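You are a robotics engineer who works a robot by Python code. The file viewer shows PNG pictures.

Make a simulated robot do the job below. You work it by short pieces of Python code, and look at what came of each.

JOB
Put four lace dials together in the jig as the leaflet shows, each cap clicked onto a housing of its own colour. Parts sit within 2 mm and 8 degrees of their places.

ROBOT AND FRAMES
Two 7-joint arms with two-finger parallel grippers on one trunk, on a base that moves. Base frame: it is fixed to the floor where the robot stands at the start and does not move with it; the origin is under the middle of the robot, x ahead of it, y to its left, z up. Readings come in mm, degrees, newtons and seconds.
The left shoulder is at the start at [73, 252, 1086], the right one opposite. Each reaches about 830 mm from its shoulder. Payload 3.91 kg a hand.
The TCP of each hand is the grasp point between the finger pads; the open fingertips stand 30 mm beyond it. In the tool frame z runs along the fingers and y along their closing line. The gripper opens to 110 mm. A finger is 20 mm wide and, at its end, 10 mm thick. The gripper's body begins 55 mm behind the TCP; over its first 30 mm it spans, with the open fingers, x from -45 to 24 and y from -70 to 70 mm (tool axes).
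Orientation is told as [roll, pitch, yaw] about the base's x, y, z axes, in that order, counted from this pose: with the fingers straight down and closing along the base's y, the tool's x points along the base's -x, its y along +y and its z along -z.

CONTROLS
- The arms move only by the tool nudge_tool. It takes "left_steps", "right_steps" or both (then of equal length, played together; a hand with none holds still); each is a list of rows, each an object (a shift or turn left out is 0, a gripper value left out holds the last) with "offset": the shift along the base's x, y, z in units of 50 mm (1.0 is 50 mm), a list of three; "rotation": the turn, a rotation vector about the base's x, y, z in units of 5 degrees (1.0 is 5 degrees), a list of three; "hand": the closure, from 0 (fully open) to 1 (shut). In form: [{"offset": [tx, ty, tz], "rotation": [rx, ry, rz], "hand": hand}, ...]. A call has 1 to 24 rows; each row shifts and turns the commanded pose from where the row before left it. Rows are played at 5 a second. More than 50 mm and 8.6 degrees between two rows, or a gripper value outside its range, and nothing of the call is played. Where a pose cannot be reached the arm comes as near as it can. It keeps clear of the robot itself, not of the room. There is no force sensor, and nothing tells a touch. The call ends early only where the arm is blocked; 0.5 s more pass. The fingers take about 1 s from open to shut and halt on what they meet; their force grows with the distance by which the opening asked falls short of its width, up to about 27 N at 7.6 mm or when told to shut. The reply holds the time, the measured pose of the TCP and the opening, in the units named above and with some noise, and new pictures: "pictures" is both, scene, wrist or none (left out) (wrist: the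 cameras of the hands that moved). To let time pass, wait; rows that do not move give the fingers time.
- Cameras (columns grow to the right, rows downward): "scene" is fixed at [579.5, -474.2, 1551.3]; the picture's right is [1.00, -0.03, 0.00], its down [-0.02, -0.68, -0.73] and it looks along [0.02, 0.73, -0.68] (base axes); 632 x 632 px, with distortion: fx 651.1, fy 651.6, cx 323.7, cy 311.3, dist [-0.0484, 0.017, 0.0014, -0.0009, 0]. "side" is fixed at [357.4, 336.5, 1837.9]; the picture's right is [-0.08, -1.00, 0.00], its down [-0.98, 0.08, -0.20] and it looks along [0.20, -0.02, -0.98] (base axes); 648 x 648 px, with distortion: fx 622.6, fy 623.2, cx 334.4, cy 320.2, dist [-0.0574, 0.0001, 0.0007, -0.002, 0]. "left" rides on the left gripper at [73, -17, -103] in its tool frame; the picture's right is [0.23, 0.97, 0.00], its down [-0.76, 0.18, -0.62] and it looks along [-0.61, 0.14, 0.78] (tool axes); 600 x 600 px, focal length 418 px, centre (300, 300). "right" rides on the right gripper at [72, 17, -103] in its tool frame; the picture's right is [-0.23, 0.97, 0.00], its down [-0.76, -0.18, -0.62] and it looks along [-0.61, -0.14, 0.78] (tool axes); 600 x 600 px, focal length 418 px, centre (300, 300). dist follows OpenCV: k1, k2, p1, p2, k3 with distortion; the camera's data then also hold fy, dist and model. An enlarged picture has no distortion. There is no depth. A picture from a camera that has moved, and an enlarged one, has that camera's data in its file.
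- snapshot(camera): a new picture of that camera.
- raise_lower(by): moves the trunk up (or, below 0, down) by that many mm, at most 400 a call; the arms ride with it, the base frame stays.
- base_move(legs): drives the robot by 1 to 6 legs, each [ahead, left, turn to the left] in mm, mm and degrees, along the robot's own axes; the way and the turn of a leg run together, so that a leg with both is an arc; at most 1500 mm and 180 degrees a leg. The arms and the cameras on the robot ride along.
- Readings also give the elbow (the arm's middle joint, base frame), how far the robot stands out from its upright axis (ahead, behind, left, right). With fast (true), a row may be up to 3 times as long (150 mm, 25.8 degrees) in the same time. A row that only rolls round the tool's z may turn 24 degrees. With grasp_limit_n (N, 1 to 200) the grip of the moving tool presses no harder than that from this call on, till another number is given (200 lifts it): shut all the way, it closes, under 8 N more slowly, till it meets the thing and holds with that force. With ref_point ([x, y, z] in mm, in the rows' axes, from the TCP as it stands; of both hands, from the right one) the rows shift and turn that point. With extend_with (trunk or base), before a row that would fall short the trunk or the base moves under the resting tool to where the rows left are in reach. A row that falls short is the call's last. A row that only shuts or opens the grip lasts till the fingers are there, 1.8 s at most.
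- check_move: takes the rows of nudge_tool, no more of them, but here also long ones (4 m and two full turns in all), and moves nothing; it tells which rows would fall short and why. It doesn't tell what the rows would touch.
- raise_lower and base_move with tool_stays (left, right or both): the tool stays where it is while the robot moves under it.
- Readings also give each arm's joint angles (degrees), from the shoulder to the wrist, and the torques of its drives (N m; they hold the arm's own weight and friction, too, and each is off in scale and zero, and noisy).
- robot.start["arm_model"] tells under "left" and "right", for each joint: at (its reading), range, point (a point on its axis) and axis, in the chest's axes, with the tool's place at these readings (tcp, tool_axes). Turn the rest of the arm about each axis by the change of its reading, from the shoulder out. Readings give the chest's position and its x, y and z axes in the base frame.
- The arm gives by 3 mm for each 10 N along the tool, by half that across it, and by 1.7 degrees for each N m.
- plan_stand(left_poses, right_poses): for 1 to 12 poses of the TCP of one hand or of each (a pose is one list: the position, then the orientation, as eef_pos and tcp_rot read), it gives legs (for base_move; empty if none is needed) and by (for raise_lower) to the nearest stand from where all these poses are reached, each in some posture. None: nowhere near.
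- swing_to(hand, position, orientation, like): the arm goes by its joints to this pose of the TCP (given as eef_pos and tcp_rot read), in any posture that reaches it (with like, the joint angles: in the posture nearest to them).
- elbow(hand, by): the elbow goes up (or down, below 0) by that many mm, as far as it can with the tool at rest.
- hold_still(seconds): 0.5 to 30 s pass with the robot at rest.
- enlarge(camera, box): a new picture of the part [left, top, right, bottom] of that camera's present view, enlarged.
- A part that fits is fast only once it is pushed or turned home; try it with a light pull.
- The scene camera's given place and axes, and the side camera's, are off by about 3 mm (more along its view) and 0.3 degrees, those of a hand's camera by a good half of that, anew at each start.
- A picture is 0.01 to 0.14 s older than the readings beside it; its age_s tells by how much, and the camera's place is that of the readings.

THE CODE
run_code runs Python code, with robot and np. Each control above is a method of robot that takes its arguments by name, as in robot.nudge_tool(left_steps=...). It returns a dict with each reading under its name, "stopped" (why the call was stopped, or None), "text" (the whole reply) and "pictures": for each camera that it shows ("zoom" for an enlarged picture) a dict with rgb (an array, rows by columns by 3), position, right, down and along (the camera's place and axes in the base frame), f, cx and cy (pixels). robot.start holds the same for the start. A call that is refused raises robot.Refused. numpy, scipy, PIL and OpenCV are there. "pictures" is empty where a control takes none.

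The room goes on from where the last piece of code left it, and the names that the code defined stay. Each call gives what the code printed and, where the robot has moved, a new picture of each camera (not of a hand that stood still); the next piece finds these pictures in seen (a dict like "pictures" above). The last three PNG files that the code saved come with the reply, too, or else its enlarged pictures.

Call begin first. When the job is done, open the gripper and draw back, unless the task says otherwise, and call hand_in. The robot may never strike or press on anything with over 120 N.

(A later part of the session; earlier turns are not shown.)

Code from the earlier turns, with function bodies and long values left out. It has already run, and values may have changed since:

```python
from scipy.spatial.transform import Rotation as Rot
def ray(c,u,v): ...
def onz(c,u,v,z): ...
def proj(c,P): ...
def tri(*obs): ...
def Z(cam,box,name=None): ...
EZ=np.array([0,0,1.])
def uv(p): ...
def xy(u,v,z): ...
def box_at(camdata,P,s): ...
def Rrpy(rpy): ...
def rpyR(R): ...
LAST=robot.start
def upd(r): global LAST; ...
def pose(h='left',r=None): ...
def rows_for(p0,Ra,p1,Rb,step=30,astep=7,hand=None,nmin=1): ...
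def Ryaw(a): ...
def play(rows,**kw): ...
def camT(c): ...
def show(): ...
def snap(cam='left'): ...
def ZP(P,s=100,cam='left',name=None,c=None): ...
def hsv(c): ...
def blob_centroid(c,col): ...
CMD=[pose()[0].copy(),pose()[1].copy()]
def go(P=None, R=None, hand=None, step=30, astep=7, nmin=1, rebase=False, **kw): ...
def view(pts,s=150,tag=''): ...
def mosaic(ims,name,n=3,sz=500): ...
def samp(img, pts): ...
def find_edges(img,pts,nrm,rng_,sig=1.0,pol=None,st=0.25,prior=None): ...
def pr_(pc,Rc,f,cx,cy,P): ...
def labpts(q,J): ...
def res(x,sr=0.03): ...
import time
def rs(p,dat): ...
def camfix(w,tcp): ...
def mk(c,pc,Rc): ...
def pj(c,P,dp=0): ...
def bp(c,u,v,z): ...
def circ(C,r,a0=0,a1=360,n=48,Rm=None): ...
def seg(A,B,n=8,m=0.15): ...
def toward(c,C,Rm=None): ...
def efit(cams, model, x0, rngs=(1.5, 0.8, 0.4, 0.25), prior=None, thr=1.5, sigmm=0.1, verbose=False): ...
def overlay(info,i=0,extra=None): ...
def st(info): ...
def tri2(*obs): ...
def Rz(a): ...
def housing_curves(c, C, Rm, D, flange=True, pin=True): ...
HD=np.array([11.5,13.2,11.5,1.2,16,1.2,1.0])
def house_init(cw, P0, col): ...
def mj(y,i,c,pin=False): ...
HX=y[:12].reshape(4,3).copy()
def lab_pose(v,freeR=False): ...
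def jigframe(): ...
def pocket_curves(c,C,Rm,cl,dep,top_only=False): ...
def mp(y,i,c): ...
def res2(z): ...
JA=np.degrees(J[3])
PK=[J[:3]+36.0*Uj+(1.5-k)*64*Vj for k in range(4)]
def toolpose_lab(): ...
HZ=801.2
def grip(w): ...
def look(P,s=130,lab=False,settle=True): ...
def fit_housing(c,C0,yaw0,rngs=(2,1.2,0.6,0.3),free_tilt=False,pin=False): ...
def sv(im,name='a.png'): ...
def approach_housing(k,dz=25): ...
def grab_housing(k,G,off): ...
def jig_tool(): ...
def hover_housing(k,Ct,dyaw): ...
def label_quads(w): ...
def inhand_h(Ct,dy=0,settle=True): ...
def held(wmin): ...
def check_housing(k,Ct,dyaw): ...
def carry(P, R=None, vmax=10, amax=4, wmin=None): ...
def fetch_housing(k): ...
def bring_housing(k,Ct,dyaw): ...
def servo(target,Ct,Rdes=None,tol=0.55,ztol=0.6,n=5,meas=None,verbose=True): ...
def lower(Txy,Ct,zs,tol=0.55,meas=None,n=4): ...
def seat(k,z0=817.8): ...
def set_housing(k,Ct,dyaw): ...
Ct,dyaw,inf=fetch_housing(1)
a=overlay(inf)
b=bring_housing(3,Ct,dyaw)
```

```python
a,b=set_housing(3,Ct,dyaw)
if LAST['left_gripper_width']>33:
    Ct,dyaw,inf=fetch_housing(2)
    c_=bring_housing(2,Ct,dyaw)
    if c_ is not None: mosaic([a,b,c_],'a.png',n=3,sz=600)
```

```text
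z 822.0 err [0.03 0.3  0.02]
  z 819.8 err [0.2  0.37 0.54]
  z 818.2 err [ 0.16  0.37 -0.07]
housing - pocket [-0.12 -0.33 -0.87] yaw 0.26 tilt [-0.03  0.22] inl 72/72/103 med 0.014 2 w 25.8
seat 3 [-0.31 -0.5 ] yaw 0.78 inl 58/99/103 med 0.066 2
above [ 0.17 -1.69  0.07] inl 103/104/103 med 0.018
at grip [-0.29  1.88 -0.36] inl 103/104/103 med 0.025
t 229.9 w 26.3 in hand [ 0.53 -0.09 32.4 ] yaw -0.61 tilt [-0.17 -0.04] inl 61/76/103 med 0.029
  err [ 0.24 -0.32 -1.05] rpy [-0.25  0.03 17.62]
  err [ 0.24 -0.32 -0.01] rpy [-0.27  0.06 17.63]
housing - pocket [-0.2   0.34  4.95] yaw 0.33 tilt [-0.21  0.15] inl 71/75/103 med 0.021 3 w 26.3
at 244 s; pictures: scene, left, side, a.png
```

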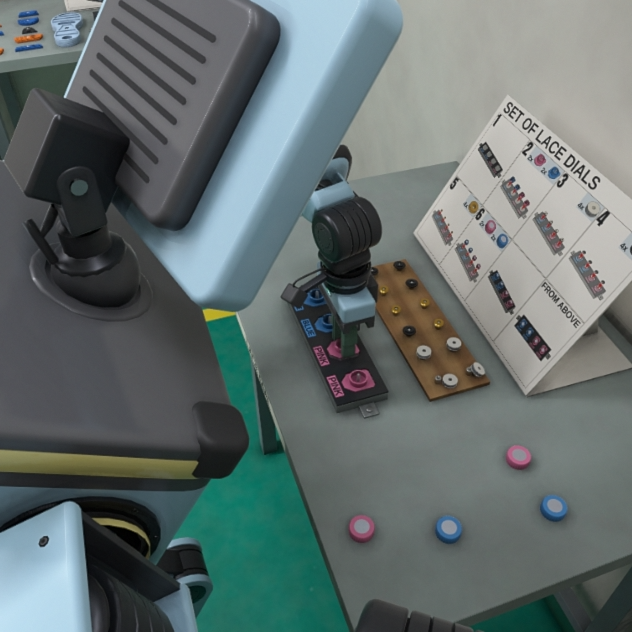

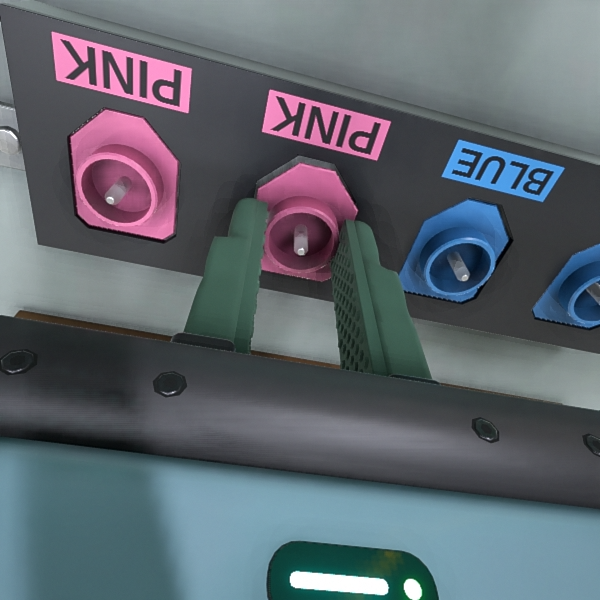

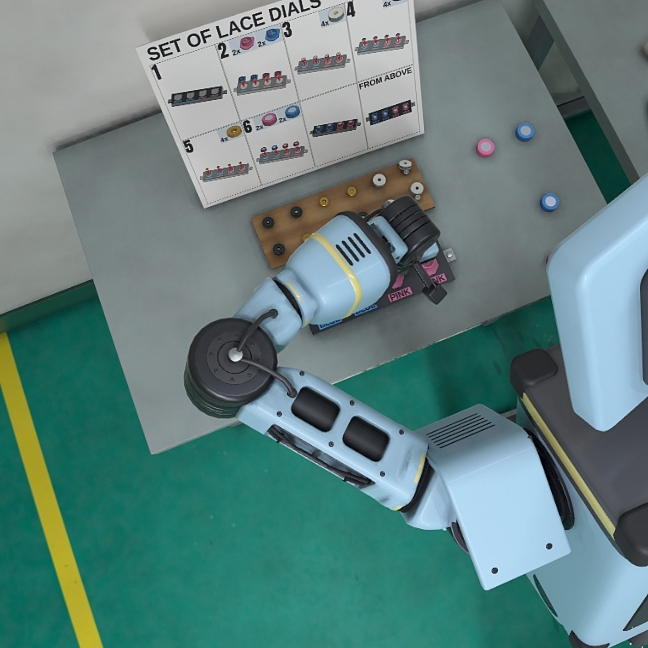

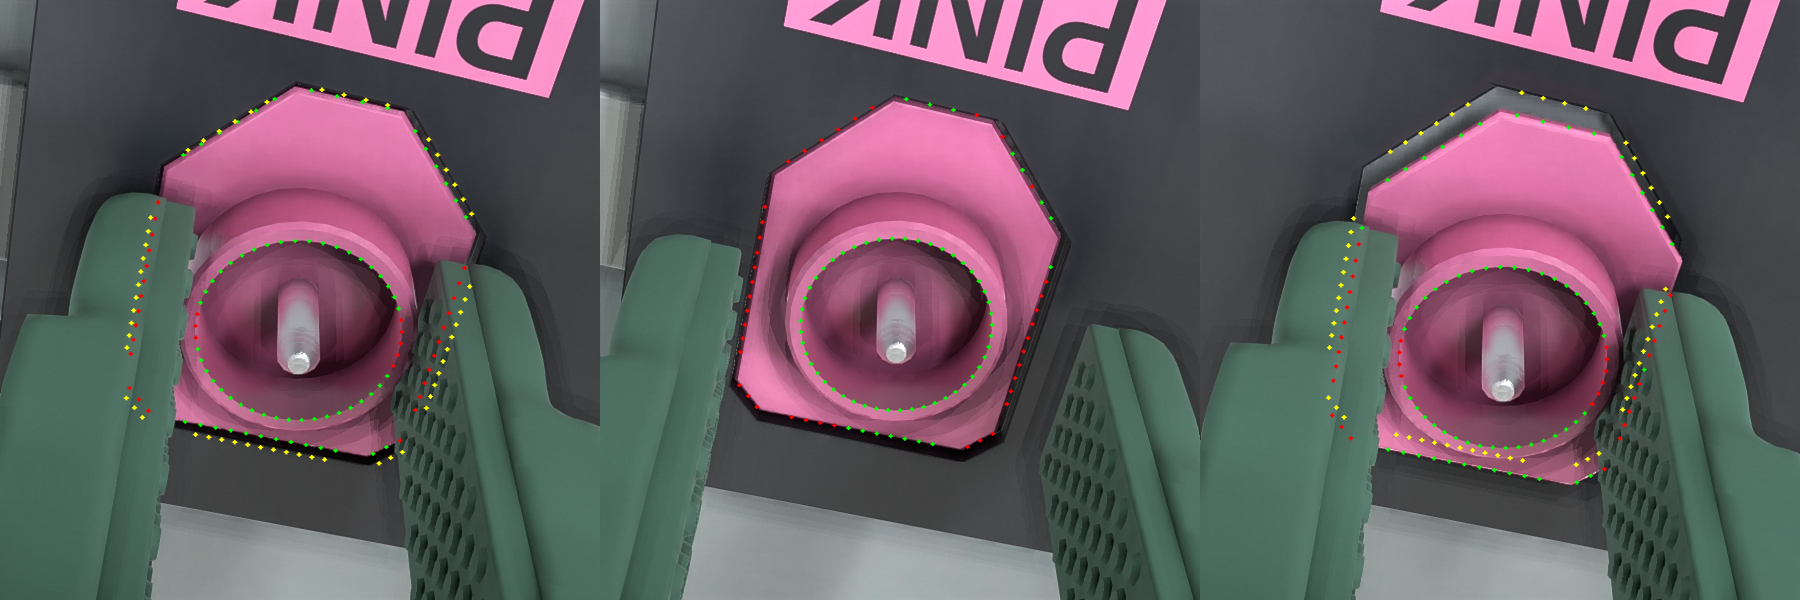

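```python
a,b=set_housing(2,Ct,dyaw)
def survey(poses,pts,s=100,hand=0.0):
    out=[]
    for u,v,z,yaw in poses:
        go(xy(u,v,z),Ryaw(yaw),hand=hand); upd(robot.hold_still(seconds=0.5))
        vv=dict(w=snap(),tcp=pose()); vv['q']=label_quads(vv['w']); pc,Rc=lab_pose(vv); cw=mk(vv['w'],pc,Rc); vv['cw']=cw; vv['zs']={}
        for k,P in enumerate(pts):
            u_,v_=pj(cw,P)[0]; ss=int(max(s,s*170/np.linalg.norm(P-pc)))
            if ss/3<u_<600-ss/3 and ss/3<v_<300+0.14*u_ and not cw['bad'][int(v_),int(u_)]:
                l=int(np.clip(round(u_-ss/2),0,600-ss)); t=int(np.clip(round(v_-ss/2),0,600-ss))
                vv['zs'][k]=mk(Z('left',[l,t,l+ss,t+ss]),pc,Rc)
        print('labels',len(vv['q'])//4,'seen',list(vv['zs'])); out.append(vv)
    return out
if LAST['left_gripper_width']>33:
    go(CMD[0]+[0,0,25])
    SV=survey([(660,0,905,17),(660,110,905,17),(650,50,925,-35),(645,55,915,65),(655,-10,900,-60),(650,110,900,85)],[p+[0,0,8] for p in PK])
    mosaic([v['w']['rgb'] for v in SV],'a.png')
```

```text
z 822.0 err [ 0.27 -0.28 -0.1 ]
  z 819.8 err [-0.6  -1.   -0.73]
  z 819.8 err [-0.12 -0.57 -0.26]
  z 819.8 err [-0.1   0.43 -0.25]
  z 818.2 err [-0.09  0.46  0.23]
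housing - pocket [ 0.16 -0.44 -1.23] yaw 0.26 tilt [-0.11 -0.03] inl 66/75/103 med 0.016 3 w 26.3
seat 2 [ 0.07 -0.4 ] yaw 0.95 inl 69/103/103 med 0.059 3
labels 3 seen [1, 2, 3]
labels 3 seen [0, 1, 2]
labels 2 seen [0, 1, 2, 3]
labels 3 seen [0, 1, 2]
labels 1 seen [2, 3]
labels 2 seen [0, 1]
at 272 s; pictures: scene, left, side, a.png
```

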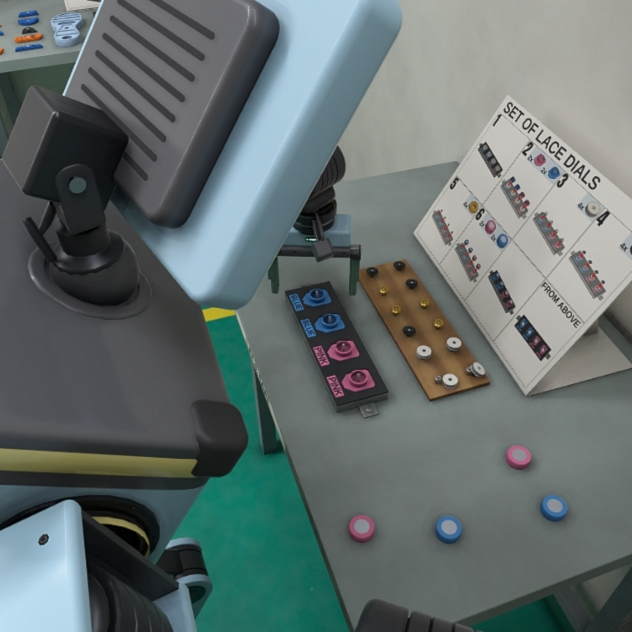

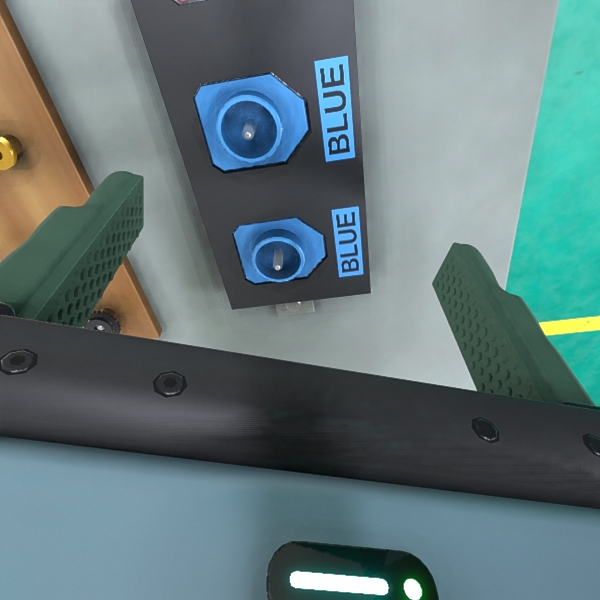

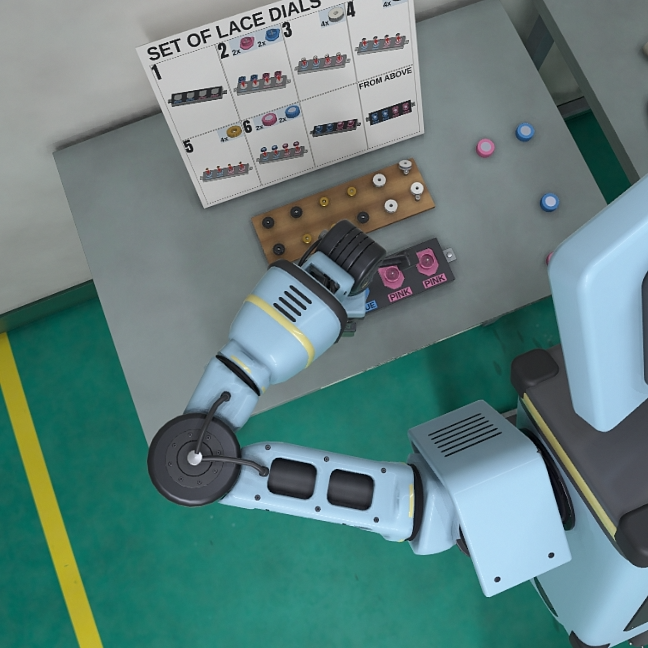

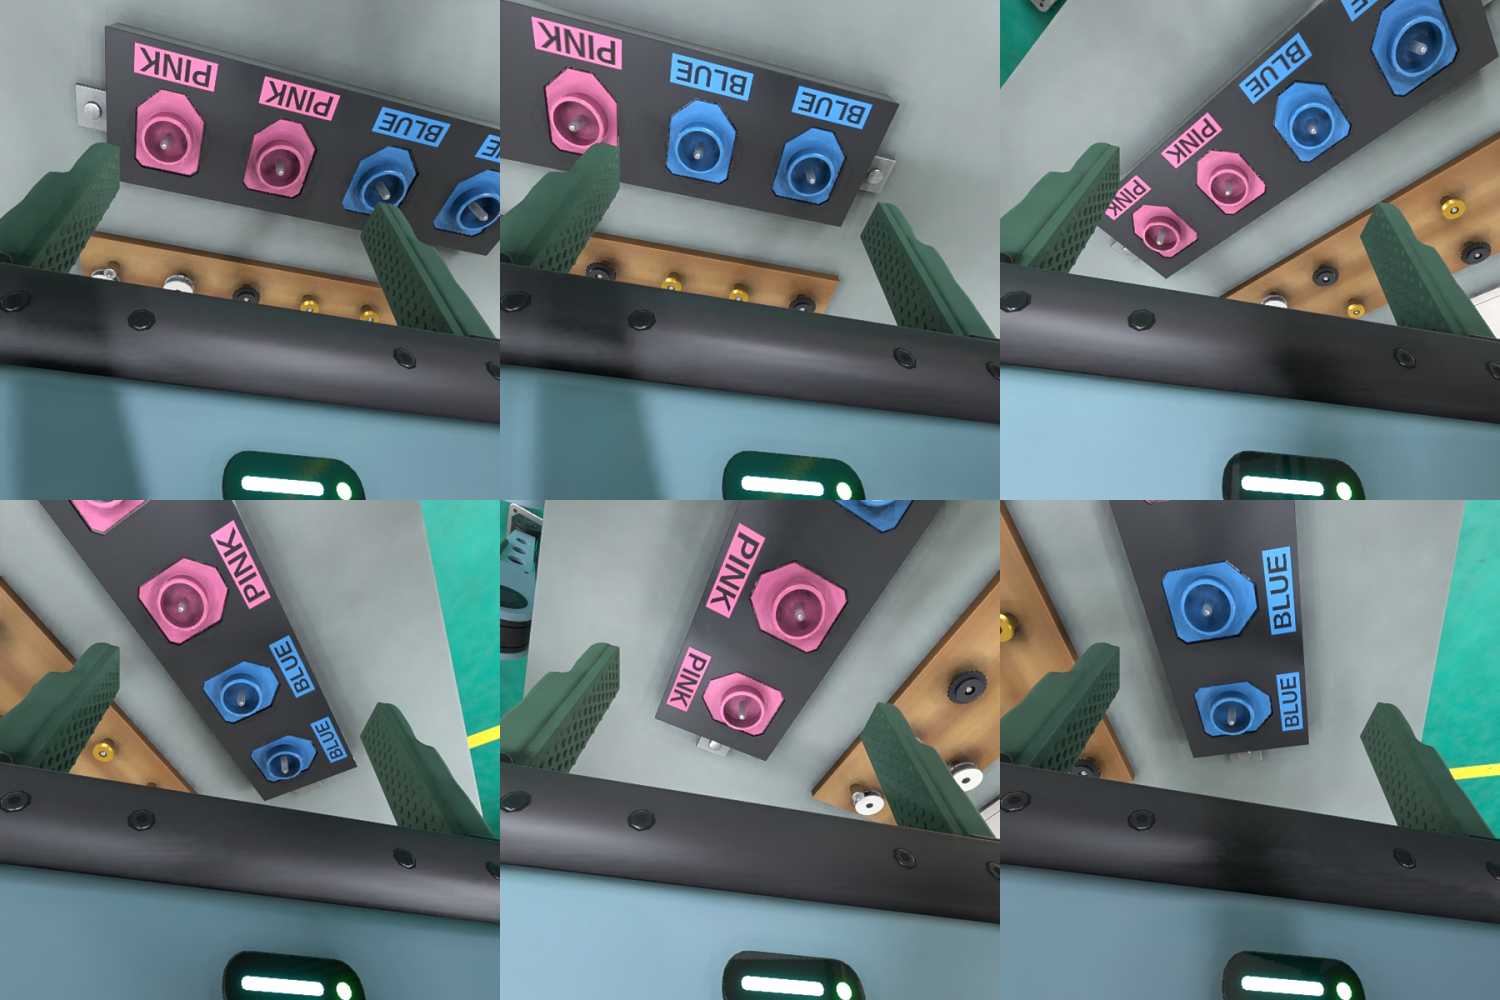

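```python
HC=[]
for k in range(4):
    cs=[v['zs'][k] for v in SV if k in v['zs'] and len(v['q'])>=8]
    yy,inf=efit(cs,lambda y,i,c:[(*circ(y[:3],y[3]),1)],np.r_[PK[k][:2],826.7,11.5],rngs=(1.2,0.6,0.3))
    y2,inf2=efit(cs,lambda y,i,c:[(*circ(y[:3],y[3],n=16),-1)],np.r_[yy[:2],831.8,1.1],rngs=(0.8,0.5,0.3),sigmm=0.08)
    print(k,yy,yy[:2]-PK[k][:2],st(inf),'| pin',y2,st(inf2)); HC.append(yy[:3].copy())
    if k==1: ims=[overlay(inf2,i,extra=circ(yy[:3],yy[3])[0]) for i in range(len(cs))]
mosaic(ims[:4],'b.png',n=2,sz=600)
PEG={}
for r_,u in enumerate((781,832.5)):
    for j in range(6): PEG[r_,j]=xy(u,-77.5+52*(5-j)+2,822)
keys=list(PEG)
BV=survey([(720,130,940,17),(720,-10,940,17),(700,50,980,17),(740,40,940,-45),(740,-10,930,-75),(740,80,940,70)],[PEG[k] for k in keys],s=80)
mosaic([v['w']['rgb'] for v in BV],'a.png')
```

```text
0 [593.85 340.21 826.69  11.54] [0.28 0.13] inl 187/192/192 med 0.022 | pin [593.85 340.23 832.93   1.22] inl 44/62/64 med 0.039
1 [612.76 278.73 826.78  11.55] [ 0.56 -0.13] inl 231/231/240 med 0.013 | pin [612.73 278.72 833.06   1.21] inl 64/80/80 med 0.027
2 [631.1  217.35 826.75  11.54] [ 0.28 -0.27] inl 192/192/192 med 0.015 | pin [631.1  217.35 833.07   1.2 ] inl 52/64/64 med 0.031
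3 [649.41 155.99 826.51  11.55] [-0.03 -0.41] inl 96/96/96 med 0.013 | pin [649.38 156.   832.89   1.19] inl 27/31/32 med 0.011
labels 0 seen [0, 1, 2, 6, 7, 8]
labels 0 seen [0, 2, 3, 4, 5, 7, 8, 9, 10, 11]
labels 1 seen [1, 2, 3, 4, 6, 7, 8, 9, 10]
labels 1 seen [1, 2, 3, 4, 5, 7, 8, 9, 10]
labels 0 seen [3, 4, 5, 9, 10, 11]
labels 2 seen [0, 1, 2, 3, 6, 7, 8, 9]
at 288 s; pictures: scene, left, side, b.png, a.png
```

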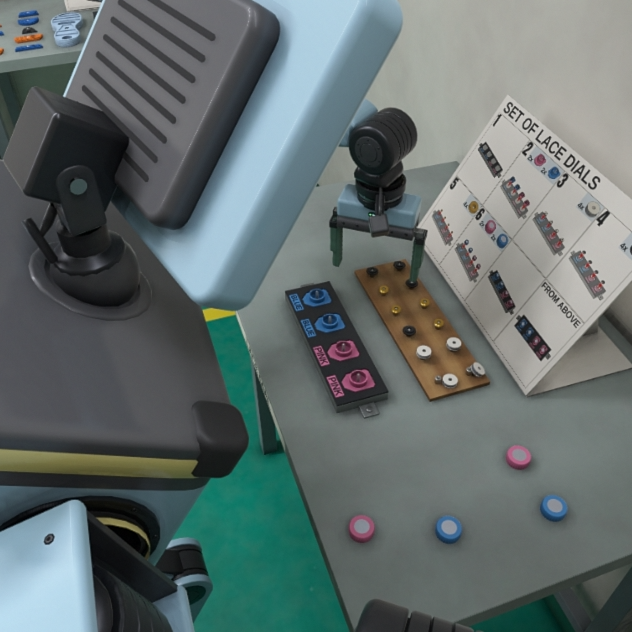

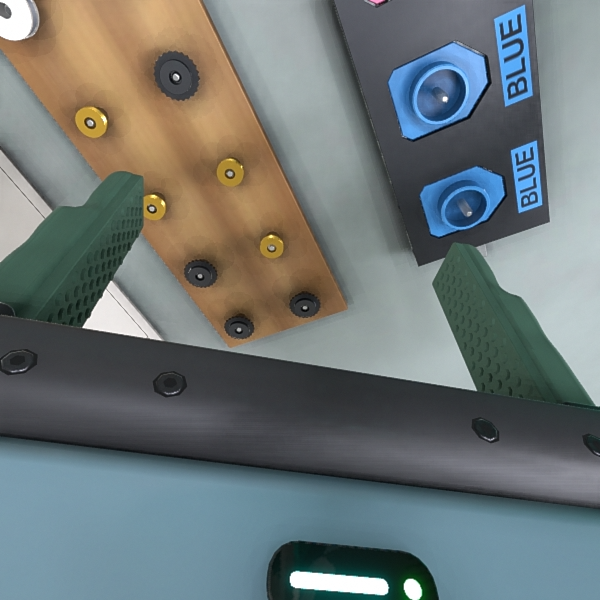

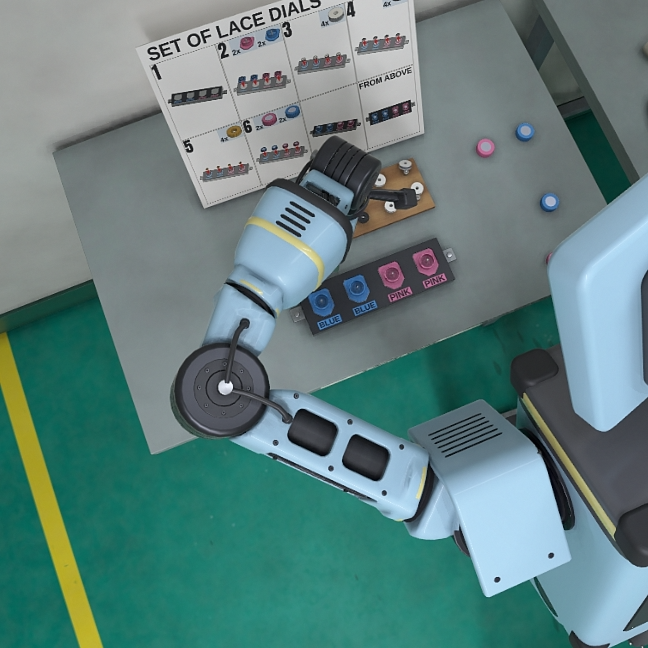

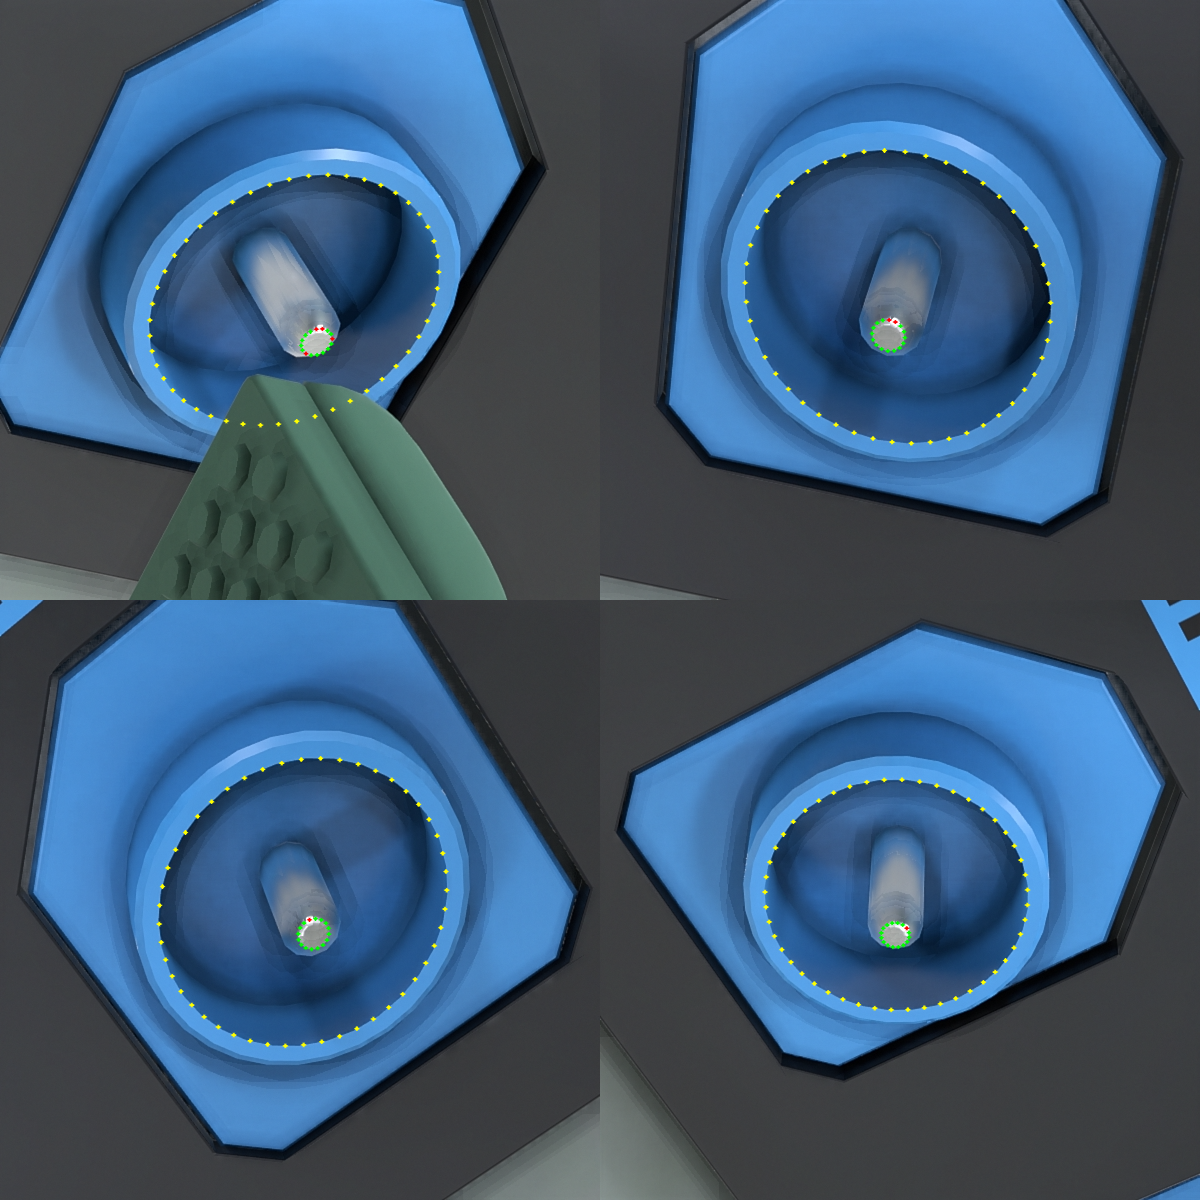

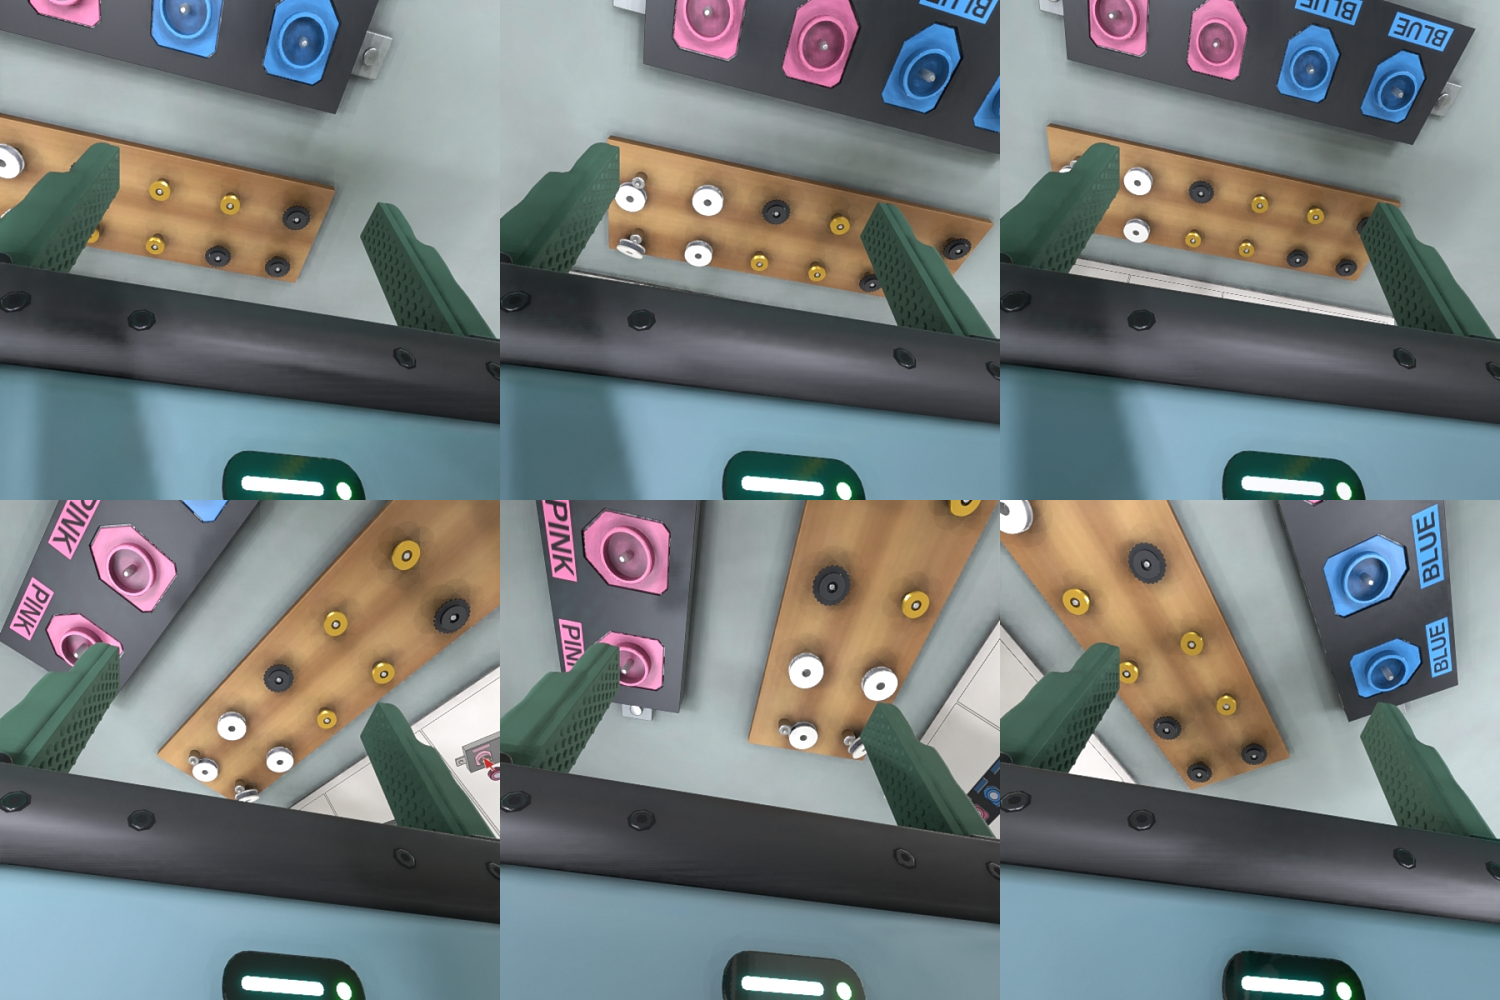

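```python
HC=np.array(HC); HC[:,2]=826.72; RI=11.545
def refine_by_rims(cw,ks=range(4),rngs=(2,1,0.6)):
    m=lambda y,i,c:[(*circ(HC[k]-y[:3],RI,n=64),1) for k in ks]
    d,inf=efit([cw],m,np.zeros(3),rngs=rngs,prior=lambda y:y/1.0,thr=3)
    return d,inf
for v in BV:
    d,inf=refine_by_rims(v['cw']); print(d,st(inf))
    v['cw']['pc']=v['cw']['pc']+d
    for c in v['zs'].values(): c['pc']=c['pc']+d
mosaic([BV[1]['zs'][4]['rgb'],BV[4]['zs'][4]['rgb'],BV[3]['zs'][4]['rgb'],BV[1]['zs'][3]['rgb'],BV[4]['zs'][3]['rgb'],BV[3]['zs'][3]['rgb'],BV[1]['zs'][2]['rgb'],BV[5]['zs'][2]['rgb'],BV[3]['zs'][2]['rgb']],'a.png',sz=600)
mosaic([BV[1]['zs'][5]['rgb'],BV[4]['zs'][5]['rgb'],BV[3]['zs'][5]['rgb'],BV[1]['zs'][11]['rgb'],BV[4]['zs'][11]['rgb']],'b.png',sz=600)
```

```text
[ 0.92 -0.36  0.65] inl 77/103/256 med 0.056
[ 1.1  -0.11  0.1 ] inl 103/170/256 med 0.077
[ 0.09 -0.1   0.71] inl 133/239/256 med 0.088
[0.03 0.59 1.14] inl 63/102/256 med 0.065
[ 0.51 -1.02  0.45] inl 90/109/256 med 0.046
[ 0.24 -0.25  0.73] inl 83/131/256 med 0.079
at 288 s; pictures: a.png, b.png
```

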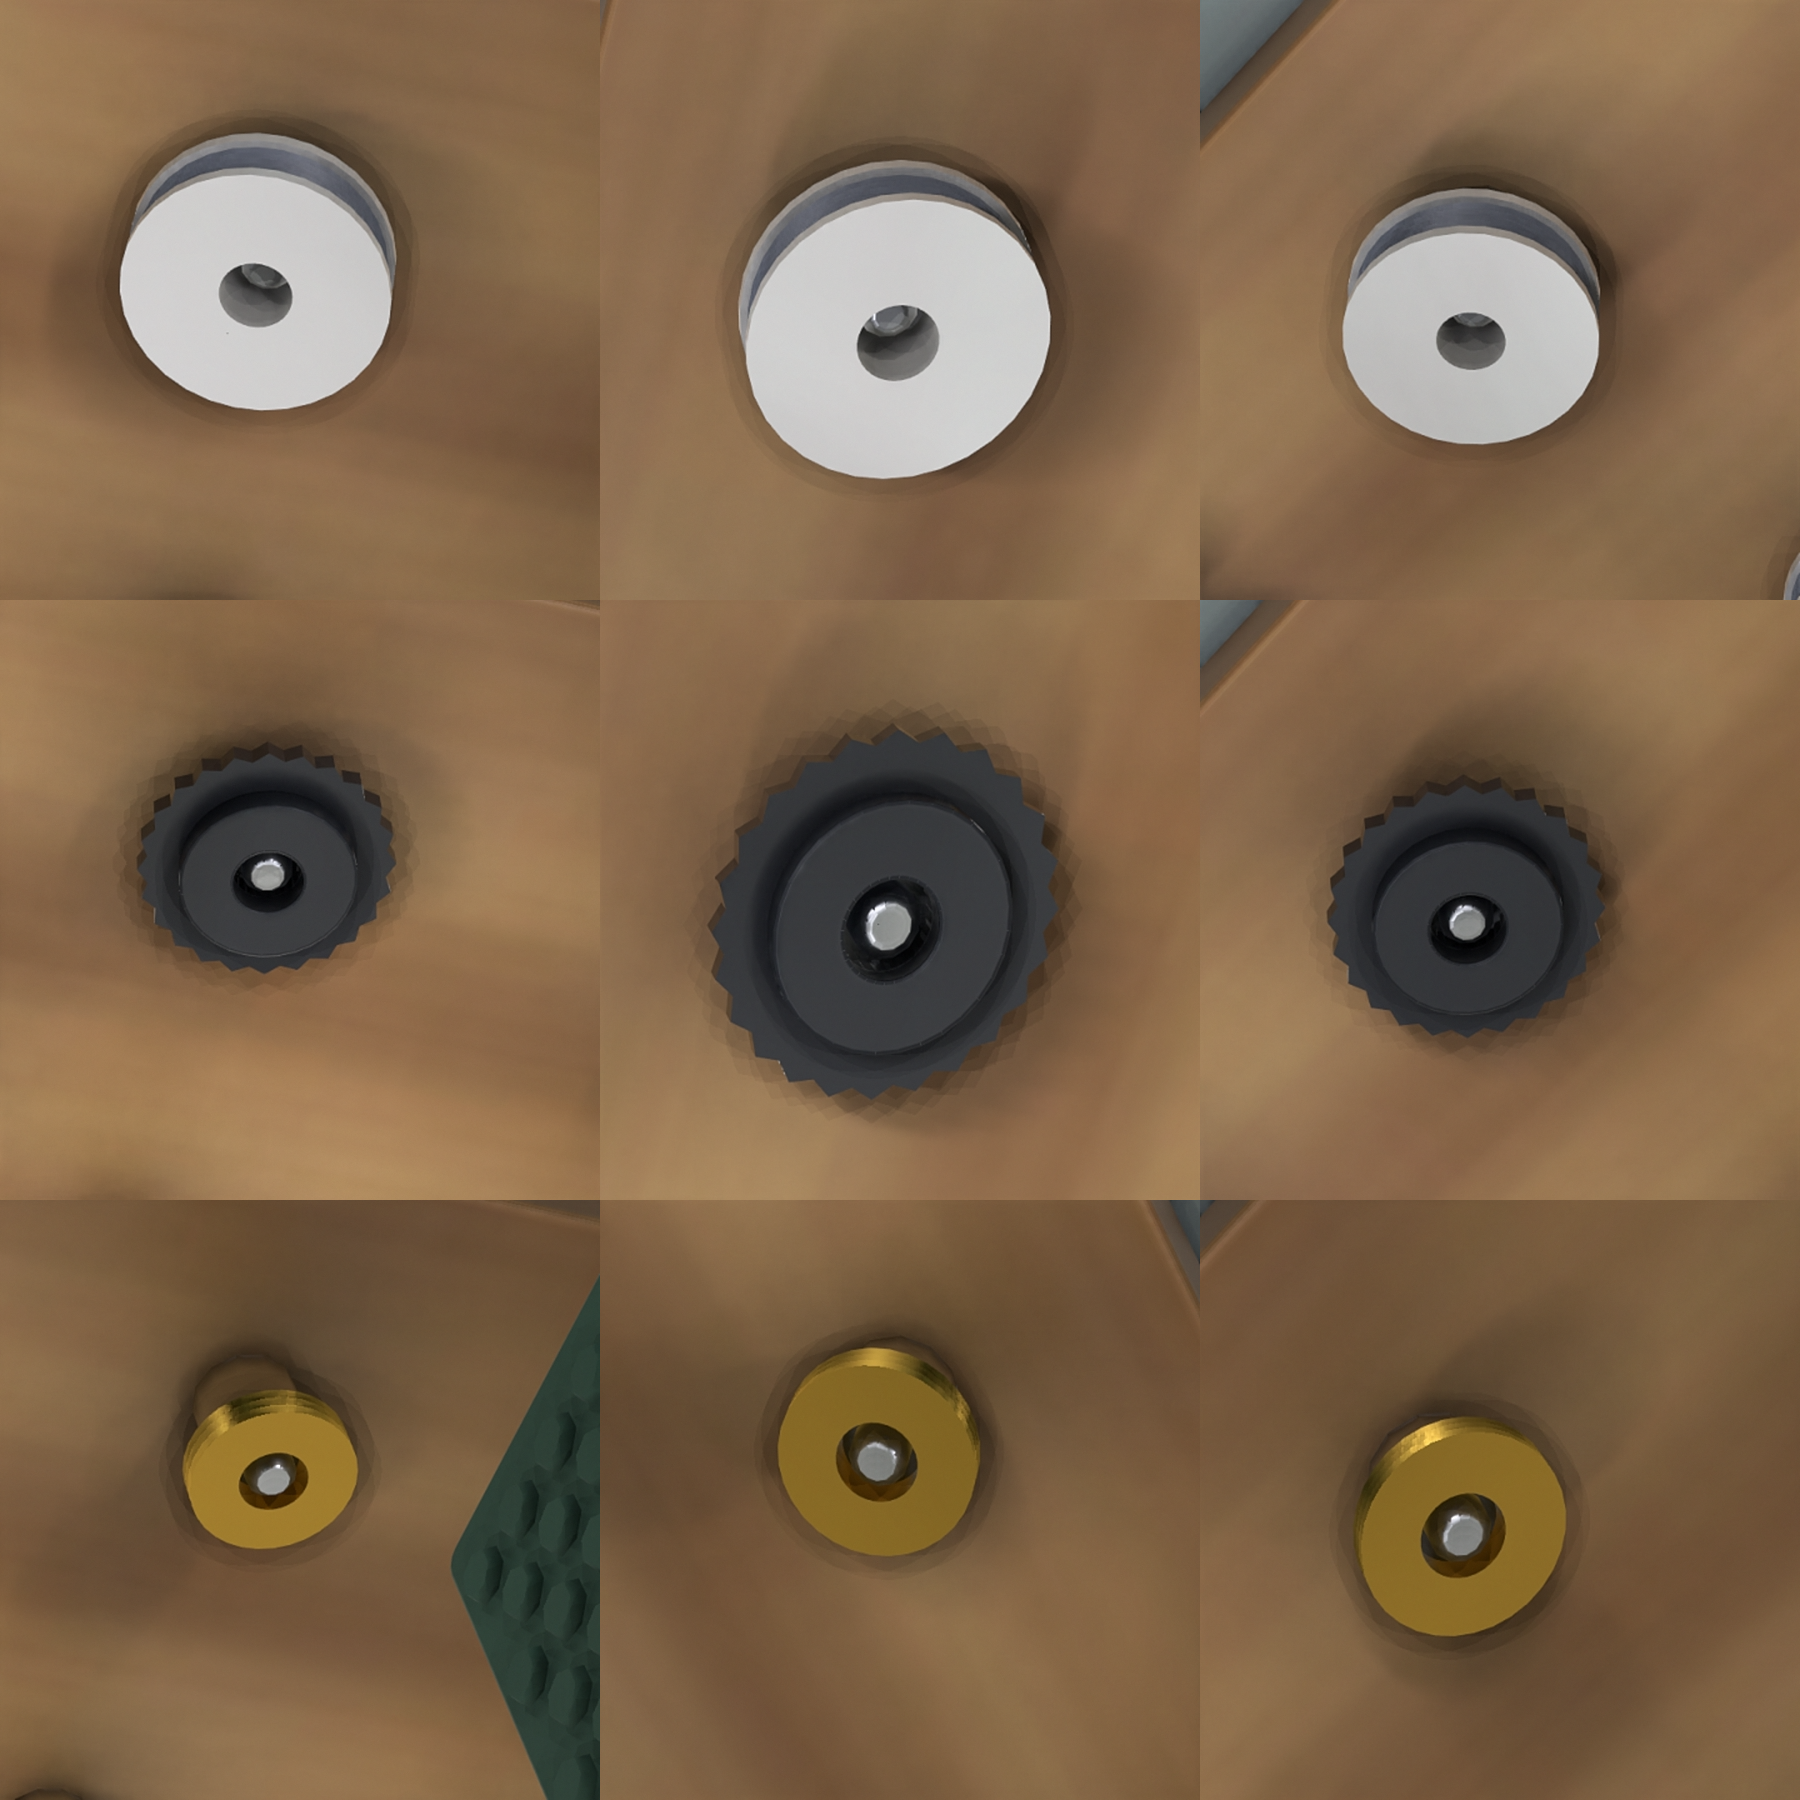

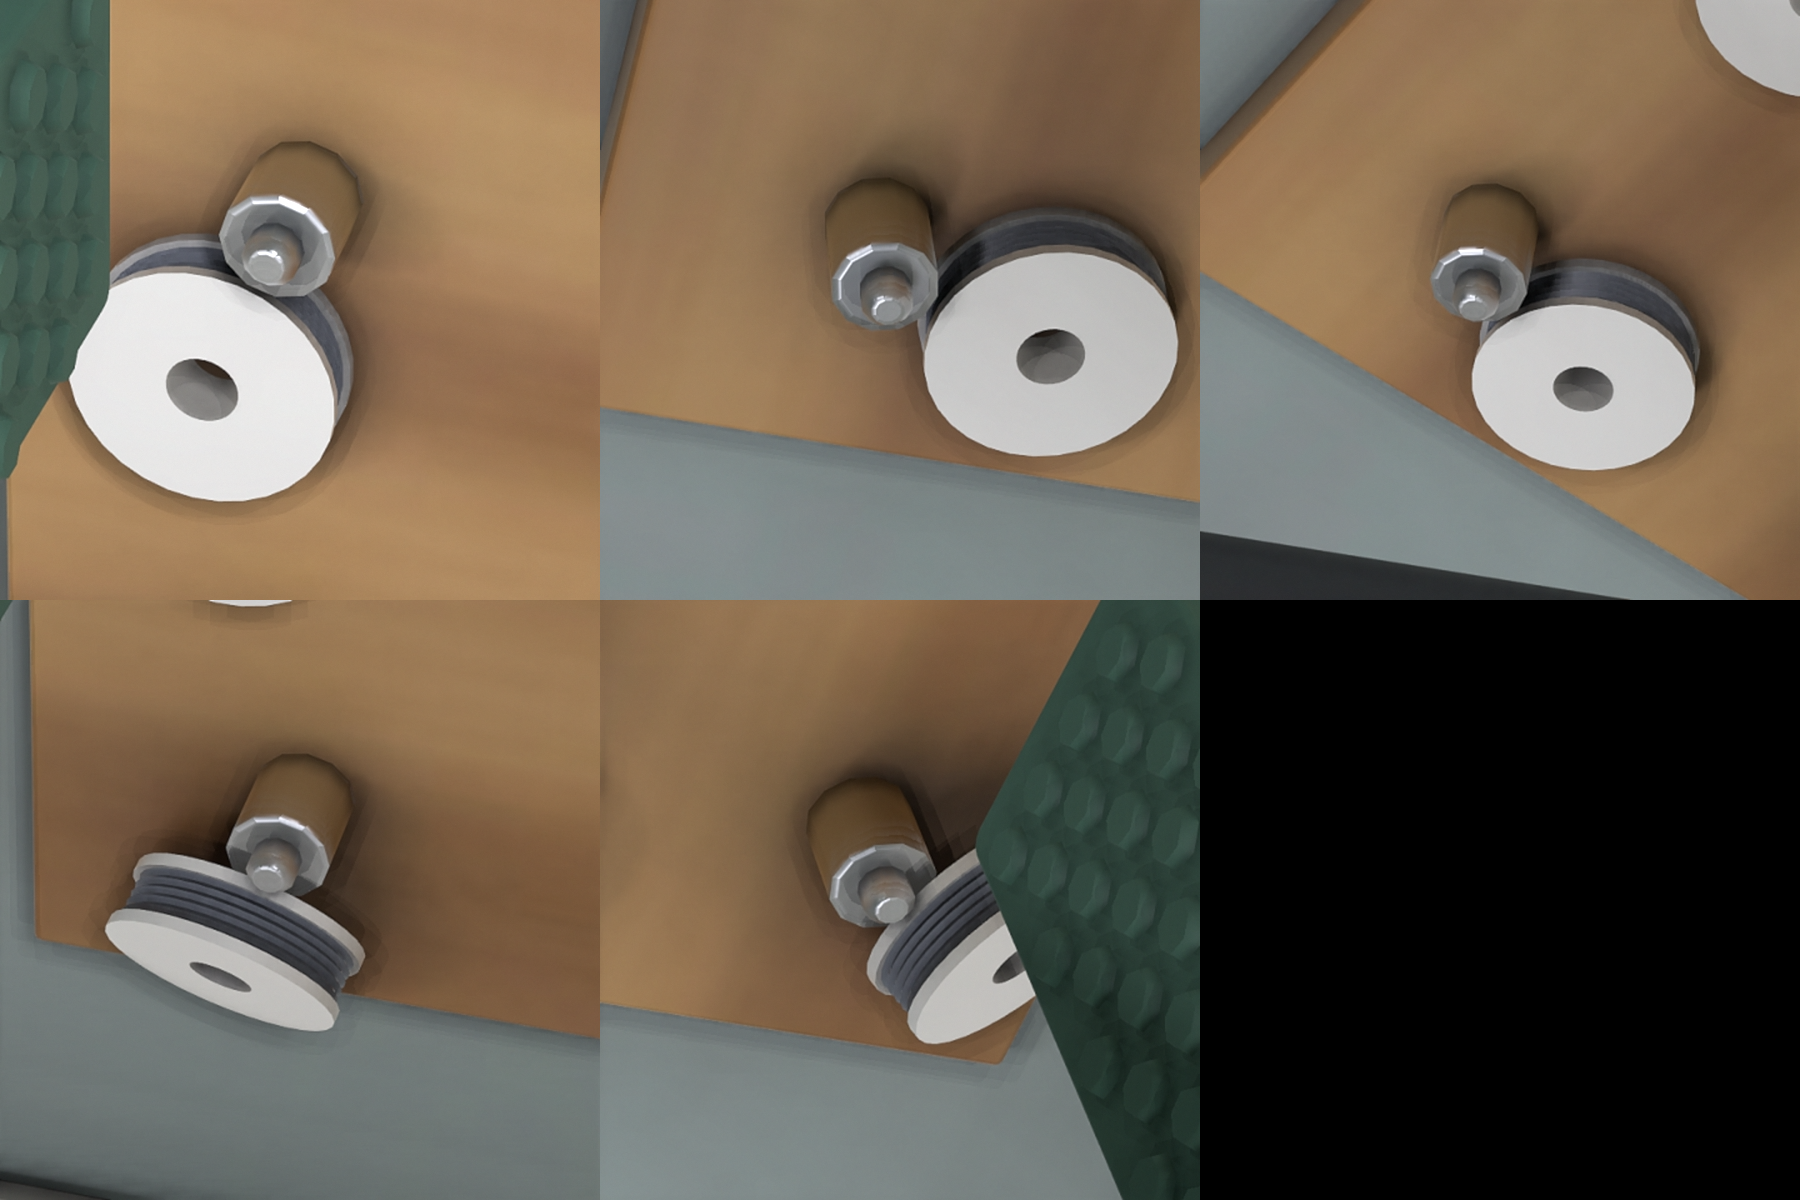

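```python
for v in BV:
    pc,Rc=lab_pose(v); v['cw']['pc']=pc.copy()
    for c in v['zs'].values(): c['pc']=pc.copy()
g=lambda i,k:BV[i]['zs'][k]
sp=tri2((g(1,4),255,295),(g(4,4),298,343),(g(3,4),271,341)); print('spool',sp)
ra=tri2((g(1,3),268,282),(g(4,3),291,330),(g(3,3),268,328)); print('ratchet',ra)
wa=tri2((g(1,2),273,281),(g(5,2),277,262),(g(3,2),263,335)); print('washer',wa)
sf=tri2((g(1,5),202,389),(g(4,5),451,356),(g(3,5),383,389)); print('flat',sf)
pg1=tri2((g(1,5),263,264),(g(4,5),285,308),(g(3,5),272,306)); print('peg tip',pg1)
pg2=tri2((g(1,11),265,276),(g(4,11),290,309)); print('peg tip2',pg2)
print('tilt',tri2((g(1,11),220,377),(g(4,11),418,365)))
print(np.linalg.norm(bp(g(3,4),143,340,sp[0][2])-bp(g(3,4),399,340,sp[0][2]))/2,np.linalg.norm(bp(g(3,4),236,341,sp[0][2])-bp(g(3,4),306,341,sp[0][2]))/2)
print(np.linalg.norm(bp(g(3,3),175,328,ra[0][2])-bp(g(3,3),361,328,ra[0][2]))/2,np.linalg.norm(bp(g(3,3),229,328,ra[0][2])-bp(g(3,3),306,328,ra[0][2]))/2,np.linalg.norm(bp(g(3,3),127,315,ra[0][2]-2)-bp(g(3,3),405,310,ra[0][2]-2))/2)
print(np.linalg.norm(bp(g(5,2),178,256,wa[0][2])-bp(g(5,2),376,266,wa[0][2]))/2,np.linalg.norm(bp(g(5,2),236,260,wa[0][2])-bp(g(5,2),318,264,wa[0][2]))/2)
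print(uv(sp[0]),uv(ra[0]),uv(wa[0]),uv(pg1[0]),uv(pg2[0]))
```

```text
spool (array([753.94, 206.62, 823.35]), array([0.46, 0.72, 0.8 ]))
ratchet (array([738.09, 257.05, 821.08]), array([0.44, 0.81, 0.82]))
washer (array([722.79, 306.41, 820.86]), array([0.64, 0.39, 0.31]))
flat (array([786.99, 155.66, 812.82]), array([0.48, 0.72, 0.83]))
peg tip (array([768.87, 156.6 , 818.97]), array([0.26, 0.68, 0.72]))
peg tip2 (array([820.44, 171.78, 816.99]), array([0.16, 0.16]))
tilt (array([834.61, 171.98, 816.42]), array([0.27, 0.27]))
11.039365394573665 3.019300407700654
7.338767262934307 3.038093426546183 11.020406732941293
7.247114615967454 3.0022224584193253
[781.28 -26.93 823.35] [781.14  25.93 821.08] [781.21  77.61 820.86] [780.66 -79.13 818.97] [834.4  -79.97 816.99]
at 288 s; pictures: none, as the robot has not moved
```

```python
KIND={0:'r',1:'w',2:'w',3:'r',4:'s',5:'sf',6:'r',7:'r',8:'w',9:'w',10:'s'}
ZT={'s':823.3,'sf':812.8,'r':821.0,'w':820.8}
DIM={'s':[11.0,3.0,7.2],'r':[7.3,3.0,0],'w':[7.25,3.0,3.0]}
def part_curves(c,kind,C,D,Rm=None,bottom=True):
    ez=EZ if Rm is None else Rm[:,2]; a=toward(c,C,Rm); k=kind[0]
    if k=='s':
        o=[(*circ(C,D[0],n=48,Rm=Rm),-1),(*circ(C,D[1],n=24,Rm=Rm),1)]
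        if bottom: o.append((*circ(C-D[2]*ez,D[0],a-60,a+60,14,Rm),None))
    if k=='w':
        o=[(*circ(C,D[0],a+80,a+280,28,Rm),None),(*circ(C,D[1],n=24,Rm=Rm),1)]
        if bottom: o.append((*circ(C-D[2]*ez,D[0],a-60,a+60,14,Rm),None))
    if k=='r':
        o=[(*circ(C,D[0],a-70,a+70,20,Rm),-1),(*circ(C,D[1],n=24,Rm=Rm),1)]
    return o
PP={}
for k,kind in KIND.items():
    r_,j=keys[k]; PP[k]=xy(781+52*r_,181-52*j,ZT[kind])
PP[5]=sf[0].copy()
obsl=[]
for vi,v in enumerate(BV):
    for k,c in v['zs'].items():
        if k not in KIND: continue
        kind=KIND[k]; best=None
        for dx,dy in [(0,0),(1.2,0),(-1.2,0),(0,1.2),(0,-1.2)]:
            yy,inf=efit([c],lambda y,i,c:part_curves(c,kind,np.r_[y,PP[k][2]],DIM[kind[0]],bottom=False),PP[k][:2]+[dx,dy],rngs=(1.5,0.8,0.4),thr=1.0)
            if best is None or inf['inl']>best[1]['inl']: best=(yy,inf)
            if inf['inl']>0.8*inf['tot']: break
        yy,inf=best
        if inf['inl']>0.55*inf['tot']: obsl.append((vi,k,c,yy))
print([(o[0],o[1]) for o in obsl])
ks=list(KIND)
def mj(y,i,c):
    vi,k=obsl[i][:2]; kind=KIND[k]; zi={'s':0,'sf':1,'r':2,'w':3}[kind]; di={'s':0,'r':1,'w':2}[kind[0]]
    return part_curves(c,kind,np.r_[y[2*k:2*k+2],y[22+zi]]-y[35:].reshape(-1,3)[vi],y[26+3*di:29+3*di])
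P0=np.array([np.mean([o[3] for o in obsl if o[1]==k],0) for k in ks]); d0=np.zeros((6,3))
for _ in range(5):
    for vi in range(6): d0[vi,:2]=np.mean([P0[o[1]]-o[3] for o in obsl if o[0]==vi],0)
    P0=np.array([np.mean([o[3]+d0[o[0],:2] for o in obsl if o[1]==k],0) for k in ks])
y0=np.r_[P0.ravel(),823.3,812.8,821,820.8,DIM['s'],DIM['r'],DIM['w'],d0.ravel()]
sg=np.repeat([0.5,0.5,0.3,0.3,0.5,0.15],3)
t0=time.time(); yb,inf=efit([o[2] for o in obsl],mj,y0,rngs=(0.9,0.5,0.3),prior=lambda y:np.r_[y[35:]/sg*0.7,y[31]],thr=1.0)
print(np.array([uv(np.r_[p,0])[:2] for p in yb[:22].reshape(-1,2)]).T,yb[22:26],yb[26:35],yb[35:].reshape(-1,3),st(inf),time.time()-t0)
idx=[i for i,o in enumerate(obsl) if (o[0],o[1]) in [(1,4),(4,4),(3,3),(4,3),(1,2),(5,2)]]
mosaic([overlay(inf,i) for i in idx],'a.png',sz=600)
```

```text
[(0, 0), (0, 1), (0, 2), (0, 6), (0, 7), (0, 8), (1, 0), (1, 2), (1, 3), (1, 4), (1, 5), (1, 7), (1, 8), (1, 9), (1, 10), (2, 1), (2, 2), (2, 3), (2, 4), (2, 6), (2, 7), (2, 8), (2, 9), (2, 10), (3, 1), (3, 2), (3, 3), (3, 4), (3, 5), (3, 7), (3, 8), (3, 9), (3, 10), (4, 3), (4, 4), (4, 5), (4, 9), (4, 10), (5, 0), (5, 1), (5, 2), (5, 6), (5, 7), (5, 8), (5, 9)]
[[782.15 781.84 781.49 781.08 781.12 797.37 834.13 833.81 833.5  833.14 832.84]
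 [181.73 129.66  77.59  25.54 -27.05 -85.18 181.31 129.27  77.23  25.18 -26.89]] [824.45 814.15 822.17 821.04] [10.99  2.97  7.02  7.45  2.98  0.    7.2   2.97  3.5 ] [[ 0.77 -0.18  0.55]
 [ 0.88  0.01  0.3 ]
 [-0.08  0.08  0.79]
 [ 0.    0.22 -0.05]
 [ 0.31 -1.43 -0.32]
 [-0.08 -0.02 -0.07]] inl 2686/2839/2860 med 0.024 4.95625376701355
at 288 s; pictures: a.png
```

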